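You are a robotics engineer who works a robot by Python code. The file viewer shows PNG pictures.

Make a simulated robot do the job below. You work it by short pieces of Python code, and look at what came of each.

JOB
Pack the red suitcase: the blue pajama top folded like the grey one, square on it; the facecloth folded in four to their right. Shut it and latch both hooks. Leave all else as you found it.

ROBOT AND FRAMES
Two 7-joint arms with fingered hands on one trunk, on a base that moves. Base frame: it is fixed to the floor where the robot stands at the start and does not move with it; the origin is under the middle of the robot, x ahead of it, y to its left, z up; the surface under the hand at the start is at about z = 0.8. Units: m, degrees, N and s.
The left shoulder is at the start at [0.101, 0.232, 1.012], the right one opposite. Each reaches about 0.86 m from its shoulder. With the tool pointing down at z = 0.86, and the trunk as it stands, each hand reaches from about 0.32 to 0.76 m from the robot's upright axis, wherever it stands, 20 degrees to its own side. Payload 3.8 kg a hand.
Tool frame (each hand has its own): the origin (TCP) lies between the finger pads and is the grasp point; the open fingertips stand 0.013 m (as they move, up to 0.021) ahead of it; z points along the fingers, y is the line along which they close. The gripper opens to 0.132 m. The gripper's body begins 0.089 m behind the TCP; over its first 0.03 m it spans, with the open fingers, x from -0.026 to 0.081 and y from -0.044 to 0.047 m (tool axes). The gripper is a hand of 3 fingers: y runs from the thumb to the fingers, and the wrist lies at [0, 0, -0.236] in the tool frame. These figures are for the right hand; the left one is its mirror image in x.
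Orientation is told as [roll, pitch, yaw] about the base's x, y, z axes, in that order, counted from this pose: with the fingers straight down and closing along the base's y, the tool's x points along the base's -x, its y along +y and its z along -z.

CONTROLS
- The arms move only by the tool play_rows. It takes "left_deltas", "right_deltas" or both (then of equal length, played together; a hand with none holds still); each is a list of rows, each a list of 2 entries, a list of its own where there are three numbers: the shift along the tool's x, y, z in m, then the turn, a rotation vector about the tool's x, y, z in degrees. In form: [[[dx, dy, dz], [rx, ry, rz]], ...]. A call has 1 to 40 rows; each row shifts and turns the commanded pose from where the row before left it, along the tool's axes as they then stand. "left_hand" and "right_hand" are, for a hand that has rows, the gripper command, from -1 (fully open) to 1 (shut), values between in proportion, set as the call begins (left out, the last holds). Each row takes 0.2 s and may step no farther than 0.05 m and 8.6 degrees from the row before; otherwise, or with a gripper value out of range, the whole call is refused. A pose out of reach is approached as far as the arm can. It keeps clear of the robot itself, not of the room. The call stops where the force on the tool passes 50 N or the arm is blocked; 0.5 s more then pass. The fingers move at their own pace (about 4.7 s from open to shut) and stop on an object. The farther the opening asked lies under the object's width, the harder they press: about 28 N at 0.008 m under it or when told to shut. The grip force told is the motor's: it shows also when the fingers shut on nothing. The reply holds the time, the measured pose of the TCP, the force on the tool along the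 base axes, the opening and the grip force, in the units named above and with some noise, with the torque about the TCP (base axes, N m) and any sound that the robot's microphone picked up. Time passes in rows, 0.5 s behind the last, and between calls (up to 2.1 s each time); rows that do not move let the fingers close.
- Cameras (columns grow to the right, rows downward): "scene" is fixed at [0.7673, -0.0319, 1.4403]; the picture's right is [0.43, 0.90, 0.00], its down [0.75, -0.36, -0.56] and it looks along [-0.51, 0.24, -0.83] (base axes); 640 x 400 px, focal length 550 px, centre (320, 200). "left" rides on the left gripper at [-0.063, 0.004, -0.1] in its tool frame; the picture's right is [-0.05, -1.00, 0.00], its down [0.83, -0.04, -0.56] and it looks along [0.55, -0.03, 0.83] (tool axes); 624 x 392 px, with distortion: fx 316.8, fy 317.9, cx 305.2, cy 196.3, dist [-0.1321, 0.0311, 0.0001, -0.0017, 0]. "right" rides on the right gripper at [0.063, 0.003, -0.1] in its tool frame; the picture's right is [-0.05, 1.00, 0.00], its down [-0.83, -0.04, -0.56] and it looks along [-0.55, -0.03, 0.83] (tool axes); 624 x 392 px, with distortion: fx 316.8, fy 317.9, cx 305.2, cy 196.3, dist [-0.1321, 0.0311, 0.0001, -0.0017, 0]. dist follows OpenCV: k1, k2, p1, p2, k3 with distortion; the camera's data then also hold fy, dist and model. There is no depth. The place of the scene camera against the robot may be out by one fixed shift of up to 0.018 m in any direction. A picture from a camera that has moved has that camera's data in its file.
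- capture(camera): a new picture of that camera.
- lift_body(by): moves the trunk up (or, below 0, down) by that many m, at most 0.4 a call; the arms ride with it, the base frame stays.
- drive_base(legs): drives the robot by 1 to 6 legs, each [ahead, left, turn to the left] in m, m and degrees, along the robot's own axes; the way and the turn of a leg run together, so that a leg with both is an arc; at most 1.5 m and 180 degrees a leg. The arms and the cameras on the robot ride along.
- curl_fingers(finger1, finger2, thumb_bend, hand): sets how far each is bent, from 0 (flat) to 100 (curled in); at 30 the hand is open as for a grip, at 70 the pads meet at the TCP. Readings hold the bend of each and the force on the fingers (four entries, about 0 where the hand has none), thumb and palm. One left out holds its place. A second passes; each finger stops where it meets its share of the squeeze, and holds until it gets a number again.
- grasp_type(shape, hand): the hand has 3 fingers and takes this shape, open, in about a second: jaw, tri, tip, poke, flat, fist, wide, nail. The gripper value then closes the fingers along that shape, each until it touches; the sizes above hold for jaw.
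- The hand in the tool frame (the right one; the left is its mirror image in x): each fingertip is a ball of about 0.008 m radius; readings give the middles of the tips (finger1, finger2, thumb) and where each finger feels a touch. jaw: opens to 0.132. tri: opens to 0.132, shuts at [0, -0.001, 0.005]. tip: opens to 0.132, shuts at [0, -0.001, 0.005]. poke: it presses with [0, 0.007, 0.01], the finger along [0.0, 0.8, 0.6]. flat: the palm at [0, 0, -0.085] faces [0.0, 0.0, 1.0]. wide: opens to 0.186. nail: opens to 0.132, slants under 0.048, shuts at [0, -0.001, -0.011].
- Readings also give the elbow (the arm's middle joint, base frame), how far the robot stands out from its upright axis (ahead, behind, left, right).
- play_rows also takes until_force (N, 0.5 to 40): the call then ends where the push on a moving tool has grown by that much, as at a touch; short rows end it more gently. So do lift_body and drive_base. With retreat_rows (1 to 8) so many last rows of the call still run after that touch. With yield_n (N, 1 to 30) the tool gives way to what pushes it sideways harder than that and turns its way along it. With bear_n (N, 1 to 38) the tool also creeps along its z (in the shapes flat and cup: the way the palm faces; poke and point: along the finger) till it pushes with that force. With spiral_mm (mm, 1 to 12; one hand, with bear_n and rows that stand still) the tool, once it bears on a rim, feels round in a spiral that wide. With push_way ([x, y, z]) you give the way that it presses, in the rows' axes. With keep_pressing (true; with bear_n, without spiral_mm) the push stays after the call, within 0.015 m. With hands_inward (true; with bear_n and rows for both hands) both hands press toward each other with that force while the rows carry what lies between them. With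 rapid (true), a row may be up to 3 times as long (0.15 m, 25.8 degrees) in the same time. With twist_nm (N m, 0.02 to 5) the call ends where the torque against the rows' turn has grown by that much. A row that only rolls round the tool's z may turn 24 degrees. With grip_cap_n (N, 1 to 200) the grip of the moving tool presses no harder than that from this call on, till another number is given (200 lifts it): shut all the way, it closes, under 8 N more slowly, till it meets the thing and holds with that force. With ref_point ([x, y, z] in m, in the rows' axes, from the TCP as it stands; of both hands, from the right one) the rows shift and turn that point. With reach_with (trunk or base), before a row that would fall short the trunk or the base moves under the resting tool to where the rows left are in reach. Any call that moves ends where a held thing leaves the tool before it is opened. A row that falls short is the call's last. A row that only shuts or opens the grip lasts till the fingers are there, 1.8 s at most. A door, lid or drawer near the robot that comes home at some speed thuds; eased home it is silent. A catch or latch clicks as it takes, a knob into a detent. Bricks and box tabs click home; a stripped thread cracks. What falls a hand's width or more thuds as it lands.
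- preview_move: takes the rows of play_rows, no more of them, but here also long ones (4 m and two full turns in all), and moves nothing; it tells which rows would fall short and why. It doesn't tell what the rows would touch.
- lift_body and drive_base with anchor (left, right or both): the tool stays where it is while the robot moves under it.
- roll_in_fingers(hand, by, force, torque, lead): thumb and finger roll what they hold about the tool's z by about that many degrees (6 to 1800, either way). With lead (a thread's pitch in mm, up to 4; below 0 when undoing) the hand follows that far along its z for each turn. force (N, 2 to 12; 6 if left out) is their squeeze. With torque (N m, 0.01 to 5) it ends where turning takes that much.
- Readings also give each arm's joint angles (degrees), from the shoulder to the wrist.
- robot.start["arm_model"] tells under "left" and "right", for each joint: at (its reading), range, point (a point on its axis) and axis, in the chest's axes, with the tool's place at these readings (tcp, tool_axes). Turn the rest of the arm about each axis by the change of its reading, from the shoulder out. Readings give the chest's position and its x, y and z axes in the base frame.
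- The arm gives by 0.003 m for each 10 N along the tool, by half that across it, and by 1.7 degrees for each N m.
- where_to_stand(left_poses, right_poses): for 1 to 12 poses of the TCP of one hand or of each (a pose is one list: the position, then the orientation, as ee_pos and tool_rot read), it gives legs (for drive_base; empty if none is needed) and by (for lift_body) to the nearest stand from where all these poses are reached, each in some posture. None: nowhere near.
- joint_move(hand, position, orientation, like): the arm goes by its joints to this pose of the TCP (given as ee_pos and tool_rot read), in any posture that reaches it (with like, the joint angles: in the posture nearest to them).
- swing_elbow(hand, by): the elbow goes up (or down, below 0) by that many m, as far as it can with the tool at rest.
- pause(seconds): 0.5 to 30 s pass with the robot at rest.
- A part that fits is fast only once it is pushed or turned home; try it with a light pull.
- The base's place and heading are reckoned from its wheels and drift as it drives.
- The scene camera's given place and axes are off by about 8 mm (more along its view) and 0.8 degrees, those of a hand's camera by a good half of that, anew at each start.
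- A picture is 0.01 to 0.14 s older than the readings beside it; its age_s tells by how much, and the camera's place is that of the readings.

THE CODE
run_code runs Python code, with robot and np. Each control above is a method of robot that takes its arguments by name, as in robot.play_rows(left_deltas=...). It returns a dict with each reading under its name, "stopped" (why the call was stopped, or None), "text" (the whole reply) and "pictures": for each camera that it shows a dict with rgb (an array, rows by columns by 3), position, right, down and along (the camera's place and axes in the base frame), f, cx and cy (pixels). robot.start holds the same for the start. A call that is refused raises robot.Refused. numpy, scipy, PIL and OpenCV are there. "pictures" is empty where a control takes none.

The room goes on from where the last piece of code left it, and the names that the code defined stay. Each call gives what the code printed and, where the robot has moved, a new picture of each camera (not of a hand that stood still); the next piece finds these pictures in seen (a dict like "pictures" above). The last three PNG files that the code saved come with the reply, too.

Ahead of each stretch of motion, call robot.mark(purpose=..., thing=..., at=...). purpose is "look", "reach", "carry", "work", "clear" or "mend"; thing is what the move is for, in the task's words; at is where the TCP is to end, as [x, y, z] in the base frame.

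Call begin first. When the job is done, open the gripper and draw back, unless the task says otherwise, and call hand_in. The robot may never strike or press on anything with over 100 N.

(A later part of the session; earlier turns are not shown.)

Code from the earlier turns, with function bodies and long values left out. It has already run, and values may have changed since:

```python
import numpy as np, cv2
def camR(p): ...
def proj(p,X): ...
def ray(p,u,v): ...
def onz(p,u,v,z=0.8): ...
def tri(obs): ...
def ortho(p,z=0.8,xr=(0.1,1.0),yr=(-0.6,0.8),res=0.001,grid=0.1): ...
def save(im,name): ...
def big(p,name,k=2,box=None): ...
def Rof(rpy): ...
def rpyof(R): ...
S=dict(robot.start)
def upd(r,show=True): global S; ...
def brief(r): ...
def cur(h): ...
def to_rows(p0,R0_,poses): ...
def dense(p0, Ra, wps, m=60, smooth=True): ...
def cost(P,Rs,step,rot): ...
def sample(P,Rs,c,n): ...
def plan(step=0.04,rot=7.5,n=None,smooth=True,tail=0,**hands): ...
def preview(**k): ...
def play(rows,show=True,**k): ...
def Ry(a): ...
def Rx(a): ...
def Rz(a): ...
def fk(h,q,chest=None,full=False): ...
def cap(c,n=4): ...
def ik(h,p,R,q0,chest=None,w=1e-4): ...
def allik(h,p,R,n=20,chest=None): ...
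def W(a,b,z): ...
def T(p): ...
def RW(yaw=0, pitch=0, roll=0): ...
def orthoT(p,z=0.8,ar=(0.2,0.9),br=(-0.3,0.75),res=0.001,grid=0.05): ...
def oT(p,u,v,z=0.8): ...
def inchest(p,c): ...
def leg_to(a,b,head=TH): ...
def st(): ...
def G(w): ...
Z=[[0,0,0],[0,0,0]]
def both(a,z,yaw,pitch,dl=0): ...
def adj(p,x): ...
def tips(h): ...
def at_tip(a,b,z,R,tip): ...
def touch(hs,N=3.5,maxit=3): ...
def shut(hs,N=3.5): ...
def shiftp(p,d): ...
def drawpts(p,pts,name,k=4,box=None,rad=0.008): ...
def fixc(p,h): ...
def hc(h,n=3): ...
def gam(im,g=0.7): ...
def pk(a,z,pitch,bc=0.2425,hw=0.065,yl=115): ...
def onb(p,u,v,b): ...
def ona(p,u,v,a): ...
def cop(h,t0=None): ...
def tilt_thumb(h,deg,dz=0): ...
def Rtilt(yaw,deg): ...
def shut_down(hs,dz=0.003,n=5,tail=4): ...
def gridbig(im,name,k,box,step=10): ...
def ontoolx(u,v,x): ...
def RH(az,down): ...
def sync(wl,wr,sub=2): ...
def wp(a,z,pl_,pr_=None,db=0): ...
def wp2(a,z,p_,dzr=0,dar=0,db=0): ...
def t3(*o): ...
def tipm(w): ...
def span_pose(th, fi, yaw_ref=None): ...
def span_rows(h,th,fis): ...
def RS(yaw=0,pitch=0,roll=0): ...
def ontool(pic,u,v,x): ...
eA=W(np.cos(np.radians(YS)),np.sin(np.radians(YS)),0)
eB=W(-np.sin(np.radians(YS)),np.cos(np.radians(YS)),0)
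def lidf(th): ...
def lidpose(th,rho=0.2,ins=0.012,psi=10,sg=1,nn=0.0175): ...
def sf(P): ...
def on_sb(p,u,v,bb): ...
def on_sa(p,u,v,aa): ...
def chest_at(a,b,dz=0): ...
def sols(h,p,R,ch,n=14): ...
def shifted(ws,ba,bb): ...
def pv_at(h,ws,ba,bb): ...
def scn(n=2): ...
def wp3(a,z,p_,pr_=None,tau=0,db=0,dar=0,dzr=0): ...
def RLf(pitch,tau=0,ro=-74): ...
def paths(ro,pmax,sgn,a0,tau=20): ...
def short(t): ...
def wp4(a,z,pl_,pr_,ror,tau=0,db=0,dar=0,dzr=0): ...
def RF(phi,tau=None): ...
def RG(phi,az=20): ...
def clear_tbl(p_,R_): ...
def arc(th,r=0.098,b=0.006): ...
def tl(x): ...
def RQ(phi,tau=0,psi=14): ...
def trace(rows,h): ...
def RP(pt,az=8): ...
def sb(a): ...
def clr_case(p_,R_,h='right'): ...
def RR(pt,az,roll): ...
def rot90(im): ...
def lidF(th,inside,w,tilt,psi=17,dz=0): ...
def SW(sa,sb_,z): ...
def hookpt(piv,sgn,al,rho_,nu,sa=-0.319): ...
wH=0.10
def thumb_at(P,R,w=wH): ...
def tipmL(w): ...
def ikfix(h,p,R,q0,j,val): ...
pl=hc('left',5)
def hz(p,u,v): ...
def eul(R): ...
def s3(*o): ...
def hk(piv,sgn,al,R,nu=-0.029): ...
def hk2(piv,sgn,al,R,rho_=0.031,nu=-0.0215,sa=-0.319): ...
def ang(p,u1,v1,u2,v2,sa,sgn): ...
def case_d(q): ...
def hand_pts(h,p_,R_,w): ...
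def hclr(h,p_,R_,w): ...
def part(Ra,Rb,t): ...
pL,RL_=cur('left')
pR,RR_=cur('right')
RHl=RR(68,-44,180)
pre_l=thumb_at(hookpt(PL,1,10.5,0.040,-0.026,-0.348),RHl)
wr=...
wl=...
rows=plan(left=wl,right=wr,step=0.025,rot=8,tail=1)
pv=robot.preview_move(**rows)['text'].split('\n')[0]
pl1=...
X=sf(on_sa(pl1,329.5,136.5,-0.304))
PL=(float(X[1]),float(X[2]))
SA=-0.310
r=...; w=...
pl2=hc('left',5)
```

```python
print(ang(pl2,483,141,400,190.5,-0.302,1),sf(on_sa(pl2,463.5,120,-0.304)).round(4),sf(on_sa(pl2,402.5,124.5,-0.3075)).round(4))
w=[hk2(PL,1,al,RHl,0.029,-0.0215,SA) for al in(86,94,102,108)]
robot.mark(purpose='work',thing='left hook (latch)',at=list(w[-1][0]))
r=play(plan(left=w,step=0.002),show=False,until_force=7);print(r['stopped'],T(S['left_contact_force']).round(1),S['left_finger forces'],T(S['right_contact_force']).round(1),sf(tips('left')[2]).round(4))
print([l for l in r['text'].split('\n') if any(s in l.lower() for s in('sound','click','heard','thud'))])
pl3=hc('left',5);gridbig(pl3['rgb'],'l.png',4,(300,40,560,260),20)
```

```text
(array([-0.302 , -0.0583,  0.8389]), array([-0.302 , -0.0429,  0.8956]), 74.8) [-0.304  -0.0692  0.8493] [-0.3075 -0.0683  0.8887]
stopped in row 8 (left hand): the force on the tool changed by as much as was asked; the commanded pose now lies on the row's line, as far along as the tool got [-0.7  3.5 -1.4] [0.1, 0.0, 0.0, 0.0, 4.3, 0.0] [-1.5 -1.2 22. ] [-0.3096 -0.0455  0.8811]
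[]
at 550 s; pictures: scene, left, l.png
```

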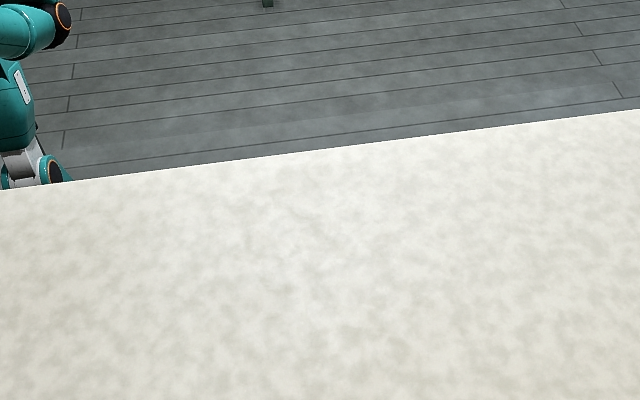

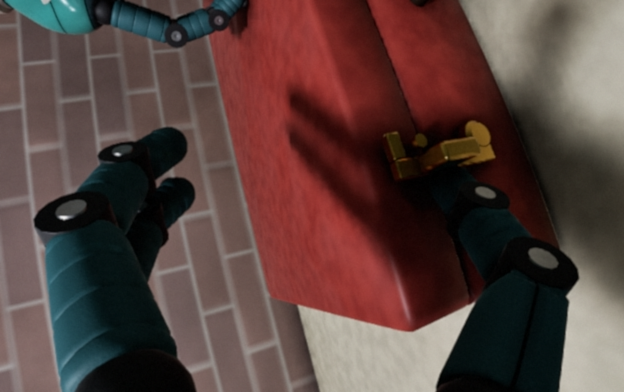

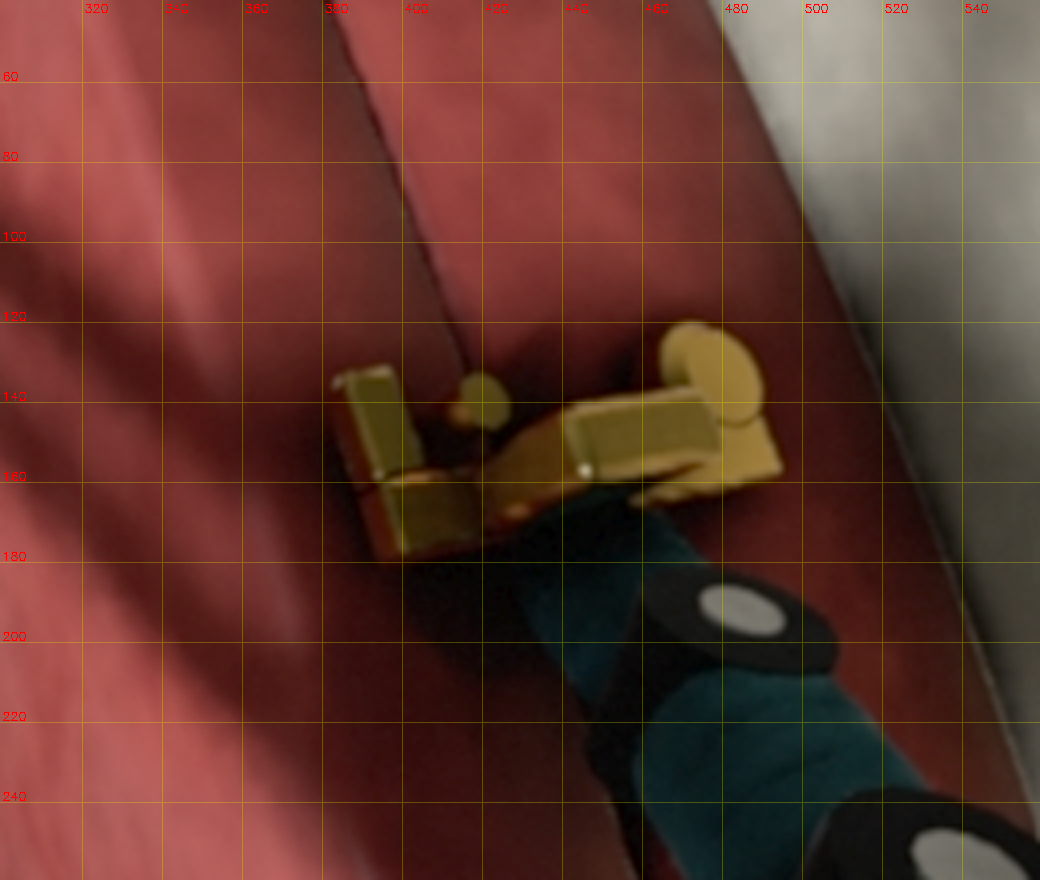

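```python
print(ang(pl3,495,157,400,177.5,-0.302,1),sf(on_sa(pl3,479.5,133,-0.304)).round(4),sf(on_sa(pl3,420.5,140,-0.3075)).round(4),'beak tip',sf(on_sa(pl3,396,132,-0.302)).round(4))
pL,RL_=cur('left');pR,RR_=cur('right')
Rl_end=RR(62,-36,180);Rr_end=RR(55,36,180)
wl=[(pL+eB*0.016-eA*0.004,RL_),(pL+eB*0.035-eA*0.04+np.array([0,0,0.005]),RL_),(W(0.17,-0.30,0.96),Rl_end)]
wr=[(pR+np.array([0,0,0.035]),RR_),(W(0.29,-0.65,1.005),part(RR_,Rr_end,0.45)),(W(0.18,-0.72,0.985),Rr_end)]
rows=plan(left=wl,right=wr,step=0.022,rot=7,tail=1)
pv=robot.preview_move(**rows)['text'].split('\n')[0];print(len(rows['left_deltas']),pv)
for i,((a,Ra),(b,Rb)) in enumerate(zip(trace(rows,'left'),trace(rows,'right'))):
    print(i,hclr('left',a,Ra,min(0.132,0.1+0.0056*(i+1))),hclr('right',b,Rb,min(0.132,0.03+0.0056*(i+1))),end=' | ')
```

```text
(array([-0.302 , -0.0568,  0.8412]), array([-0.302 , -0.0558,  0.9001]), 89.0) [-0.304  -0.0692  0.8484] [-0.3075 -0.0684  0.8886] beak tip [-0.302  -0.0752  0.8948]
15 left hand would fall short: row 8, 9, 10, 11, 12, 13, 14 (row 8: joint 4 at its end (1 is at the shoulder); short by 0.013 m and 1.0 degrees; the last pose is in reach with the trunk moved by -0.35 m; with reach_with the robot looks for a place from which the rows are in reach)
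0 -0.008 0.022 | 1 -0.008 0.038 | 2 -0.004 0.044 | 3 0.005 0.049 | 4 0.016 0.053 | 5 0.028 0.06 | 6 0.039 0.069 | 7 0.05 0.074 | 8 0.062 0.077 | 9 0.073 0.082 | 10 0.085 0.091 | 11 0.096 0.103 | 12 0.107 0.117 | 13 0.119 0.132 | 14 0.119 0.133 |
at 550 s; pictures: scene
```

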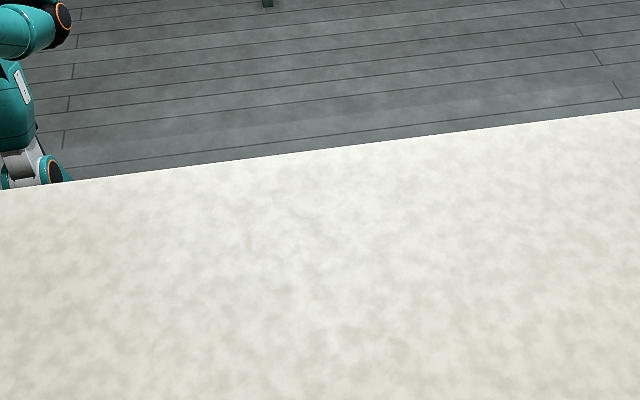

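```python
for pos,Re in(((0.21,-0.24,0.935),RR(64,-50,180)),((0.22,-0.20,0.93),RR(64,-55,180)),((0.235,-0.18,0.92),RR(66,-58,180))):
    wl=[(pL+eB*0.016-eA*0.004,RL_),(pL+eB*0.04-eA*0.03+np.array([0,0,0.005]),RL_),(W(*pos),Re)]
    rows=plan(left=wl,right=wr,step=0.022,rot=7,tail=2)
    pv=robot.preview_move(**rows)['text'].split('\n')[0];print(len(rows['left_deltas']),pv[:160])
    if pv.startswith('every'): break
if pv.startswith('every'):
    robot.mark(purpose='clear',thing='red suitcase',at=list(wl[-1][0]))
    r=play(rows,show=False,left_hand=-1,right_hand=-1);print(r['stopped']);st()
    pl4=hc('left',6);pr10=hc('right',6)
    big(gam(pl4['rgb'],0.6),'l.png',2);big(gam(pr10['rgb'],0.6),'r.png',2)
```

```text
16 right hand would fall short: row 5, 6, 7, 8, 9, 10, 11, 12, 13, 14 (row 5: joint 3, 7 at its end (1 is at the shoulder); short by 0.022 m and 4.0 degrees; the l
16 right hand would fall short: row 5, 6, 7, 8, 9, 10, 11, 12, 13, 14 (row 5: joint 3, 7 at its end (1 is at the shoulder); short by 0.022 m and 4.0 degrees; the l
16 right hand would fall short: row 5, 6, 7, 8, 9, 10, 11, 12, 13, 14 (row 5: joint 3, 7 at its end (1 is at the shoulder); short by 0.022 m and 4.0 degrees; the l
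at 550 s; pictures: scene
```

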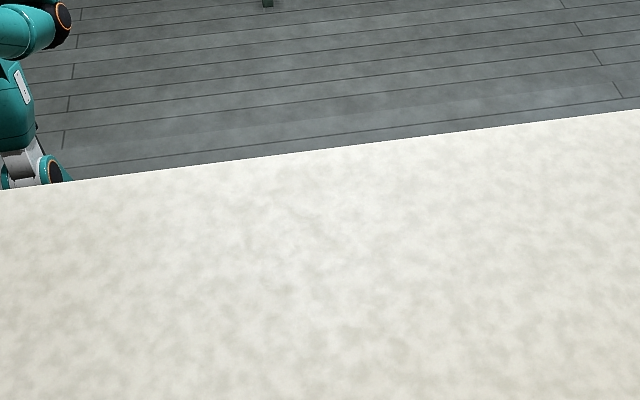

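```python
print(S['right_joint angles'])
wl=[(pL+eB*0.016-eA*0.004,RL_),(pL+eB*0.04-eA*0.03+np.array([0,0,0.005]),RL_),(W(0.21,-0.24,0.935),RR(64,-50,180))]
ok=False
for m_,pos,Re in(((0.335,-0.66,0.995),(0.25,-0.76,0.98),RR(55,52,180)),((0.35,-0.66,0.995),(0.27,-0.78,0.99),RR(50,58,180)),((0.35,-0.64,0.99),(0.28,-0.76,1.0),RR(40,55,160)),((0.35,-0.63,0.99),(0.28,-0.72,1.0),RR(25,45,150)),((0.36,-0.60,0.99),(0.30,-0.66,1.02),RR(10,45,150))):
    wr=[(pR+np.array([0,0,0.03]),RR_),(W(*m_),part(RR_,Re,0.55)),(W(*pos),Re)]
    rows=plan(left=wl,right=wr,step=0.022,rot=7,tail=3)
    pv=robot.preview_move(**rows)['text'].split('\n')[0];print(len(rows['left_deltas']),pv[:160])
    if pv.startswith('every'): ok=True;break
if ok:
    print([hclr('right',b,Rb,min(0.132,0.03+0.0056*(i+1))) for i,(b,Rb) in enumerate(trace(rows,'right'))])
    robot.mark(purpose='clear',thing='red suitcase',at=list(wl[-1][0]))
    r=play(rows,show=False,left_hand=-1,right_hand=-1);print(r['stopped']);st()
    pl4=hc('left',6);pr10=hc('right',6)
    big(gam(pl4['rgb'],0.6),'l.png',2);big(gam(pr10['rgb'],0.6),'r.png',2)
```

```text
[132.4, 34.2, -138.4, 83.4, -35.5, 48.8, 172.9]
16 every row is in reach
[np.float64(0.021), np.float64(0.035), np.float64(0.039), np.float64(0.043), np.float64(0.046), np.float64(0.048), np.float64(0.047), np.float64(0.044), np.float64(0.044), np.float64(0.049), np.float64(0.056), np.float64(0.067), np.float64(0.081), np.float64(0.082), np.float64(0.083), np.float64(0.084)]
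None
base [-0.1529 -0.4598] 0.0 chest [-0.1527 -0.4588  1.1658]
left [ 0.2104 -0.2416  0.9314] [  65.    -0.7 -139.9] F [ 0.1 -0.5  0.6] w 0.1319
right [ 0.2494 -0.7603  0.9667] [ 55.5   0.8 -38. ] F [ 0.3 -0.  -0.5] w 0.1314
at 554 s; pictures: scene, right, left, l.png, r.png
```

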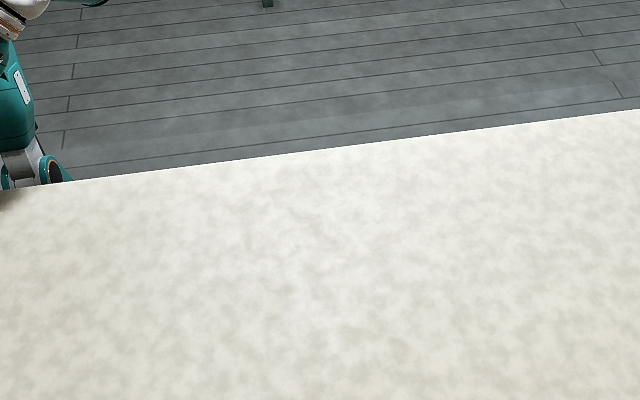

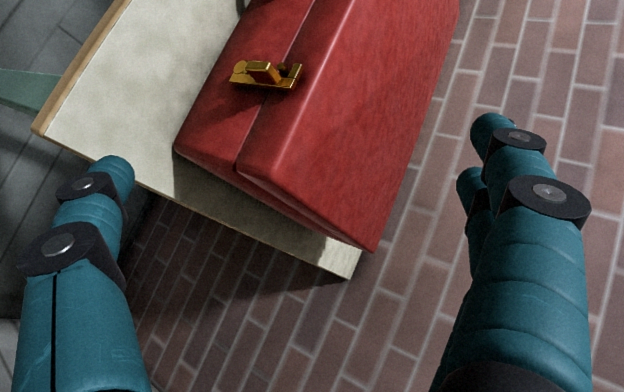

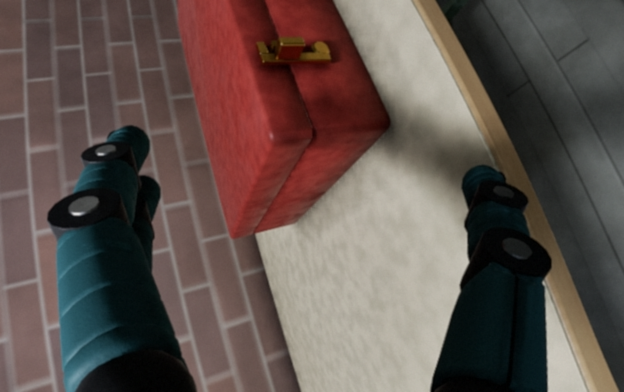

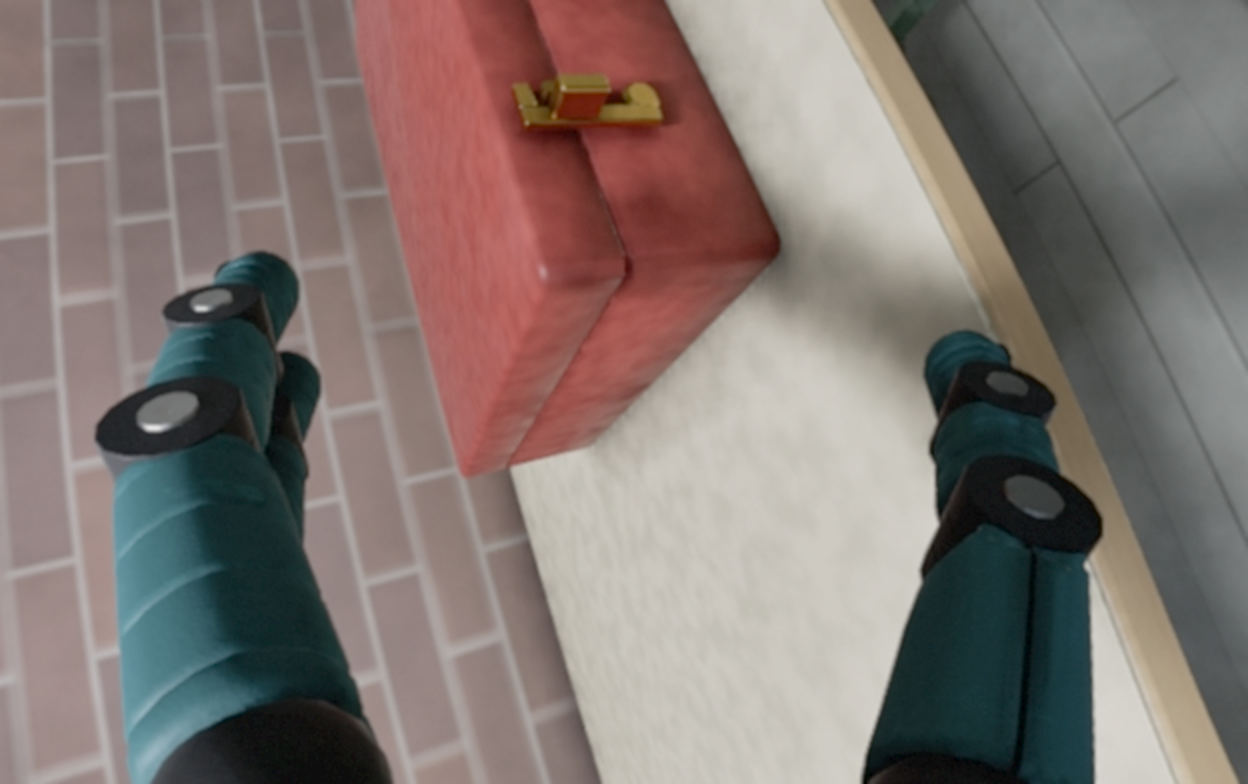

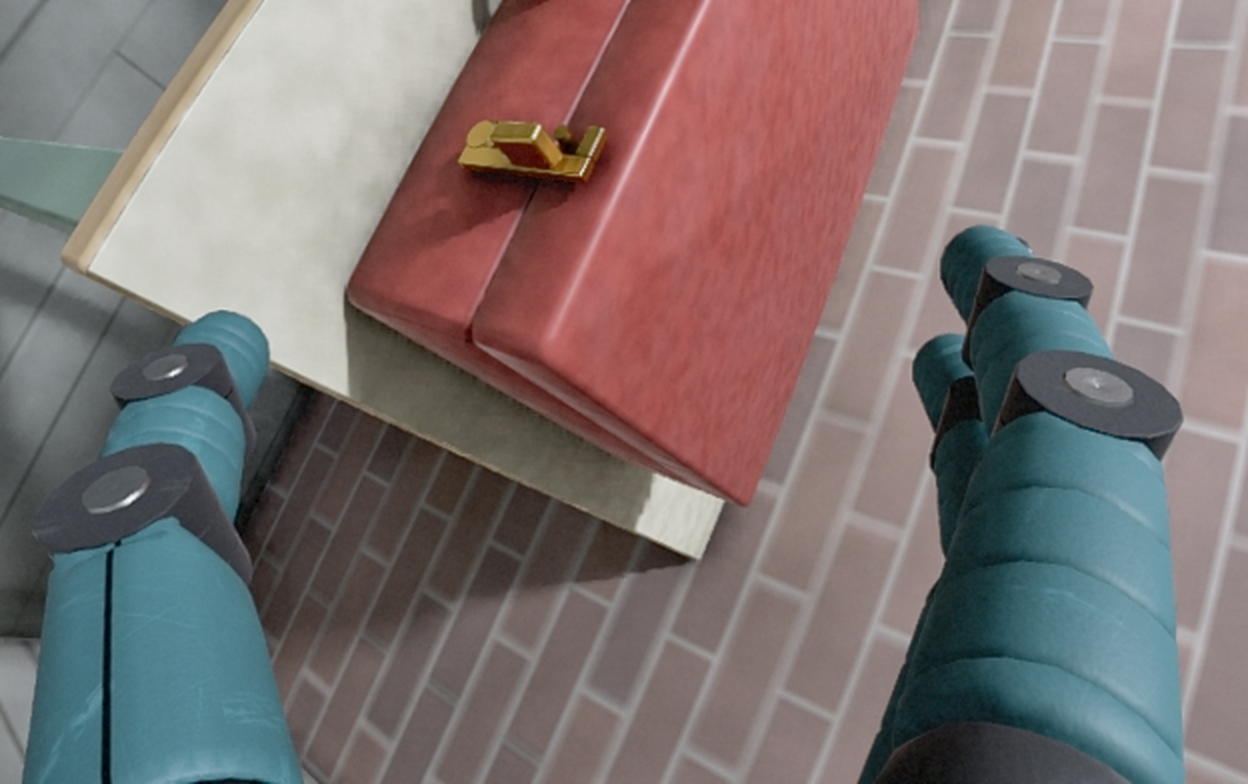

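```python
print('right hook',ang(pr10,229.5,81.5,292,88.5,-0.311,-1),'left hook',ang(pl4,331,60.5,263,62.5,-0.302,1))
print('corners',oT(pr10,174,147,0.801).round(3),oT(pl4,389,123,0.801).round(3))
robot.mark(purpose='clear',thing='red suitcase',at=list(cur('right')[0]+W(-0.12,0,0)))
r=upd(robot.drive_base(legs=[[-0.12,0,0]]),False);print(r['stopped']);st()
pl5=hc('left',6);pr11=hc('right',6)
big(gam(pl5['rgb'],0.6),'l.png',2);big(gam(pr11['rgb'],0.6),'r.png',2)
```

```text
right hook (array([-0.311, -0.379,  0.84 ]), array([-0.311 , -0.3794,  0.9004]), 89.6) left hook (array([-0.302 , -0.0535,  0.8436]), array([-0.302 , -0.0529,  0.9016]), 89.4)
corners [ 0.314 -0.749  0.801] [ 0.303 -0.309  0.801]
None
base [-0.2748 -0.4577] 0.5999999999999996 chest [-0.2708 -0.4597  1.166 ]
left [ 0.0914 -0.2415  0.9309] [  64.9   -0.7 -139.7] F [ 0.3 -0.6  0.7] w 0.1319
right [ 0.1318 -0.7605  0.9664] [ 55.6   0.6 -37.8] F [ 0.3 -0.  -0.6] w 0.1314
at 556 s; pictures: scene, right, left, l.png, r.png
```

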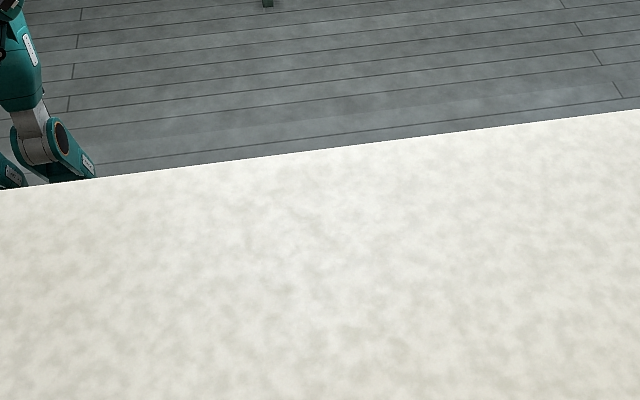

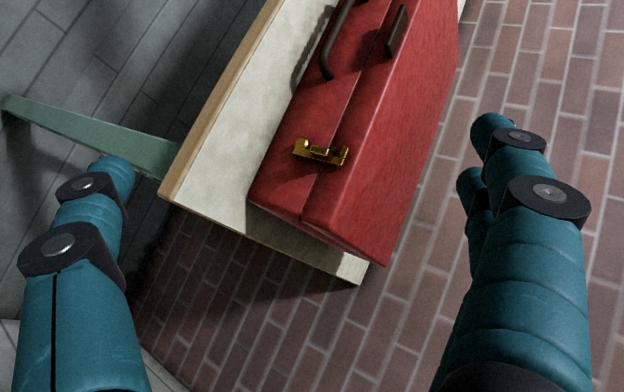

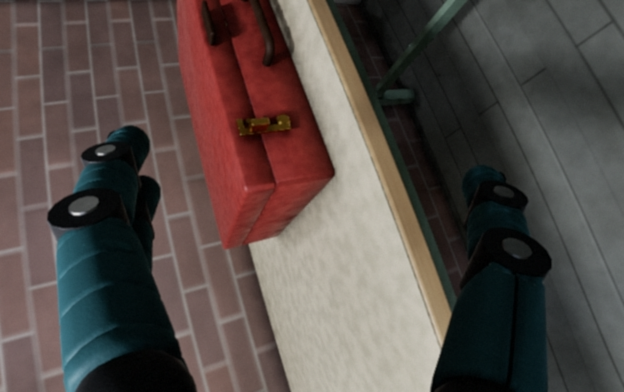

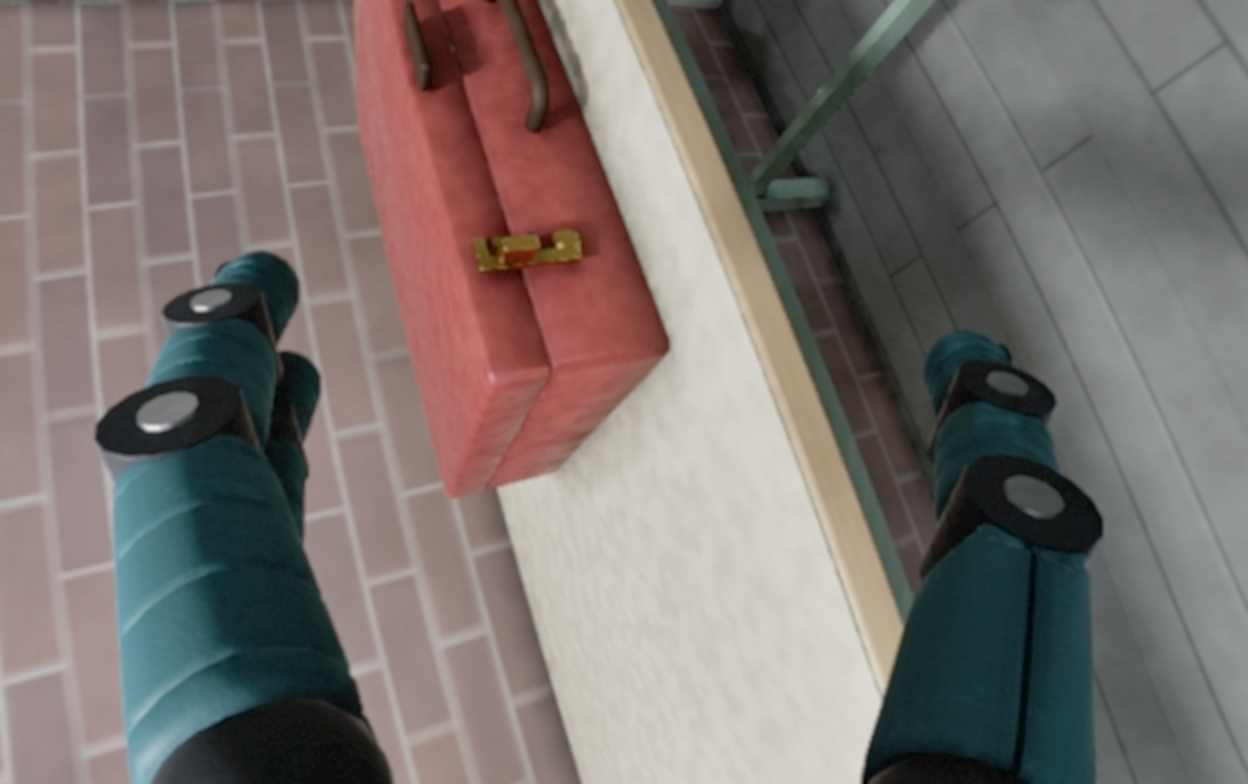

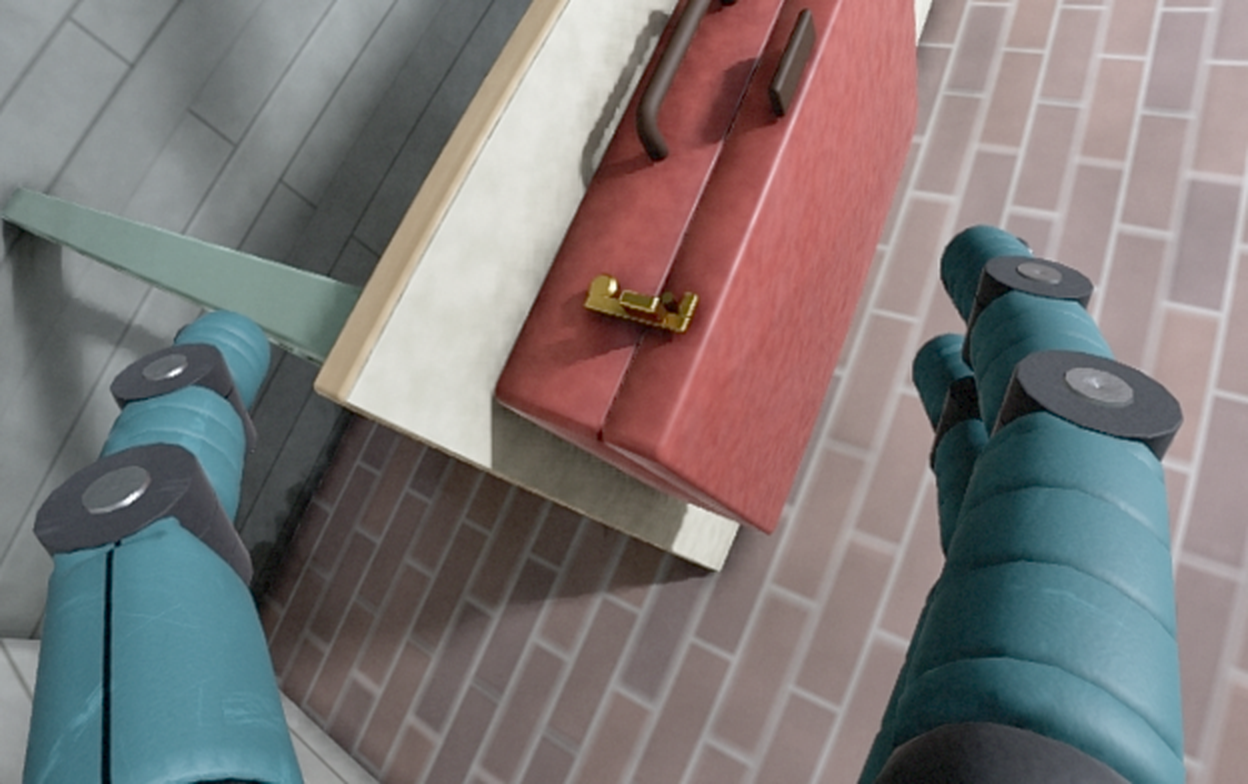

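Request:
hand_in()

```text
Handed in.
```

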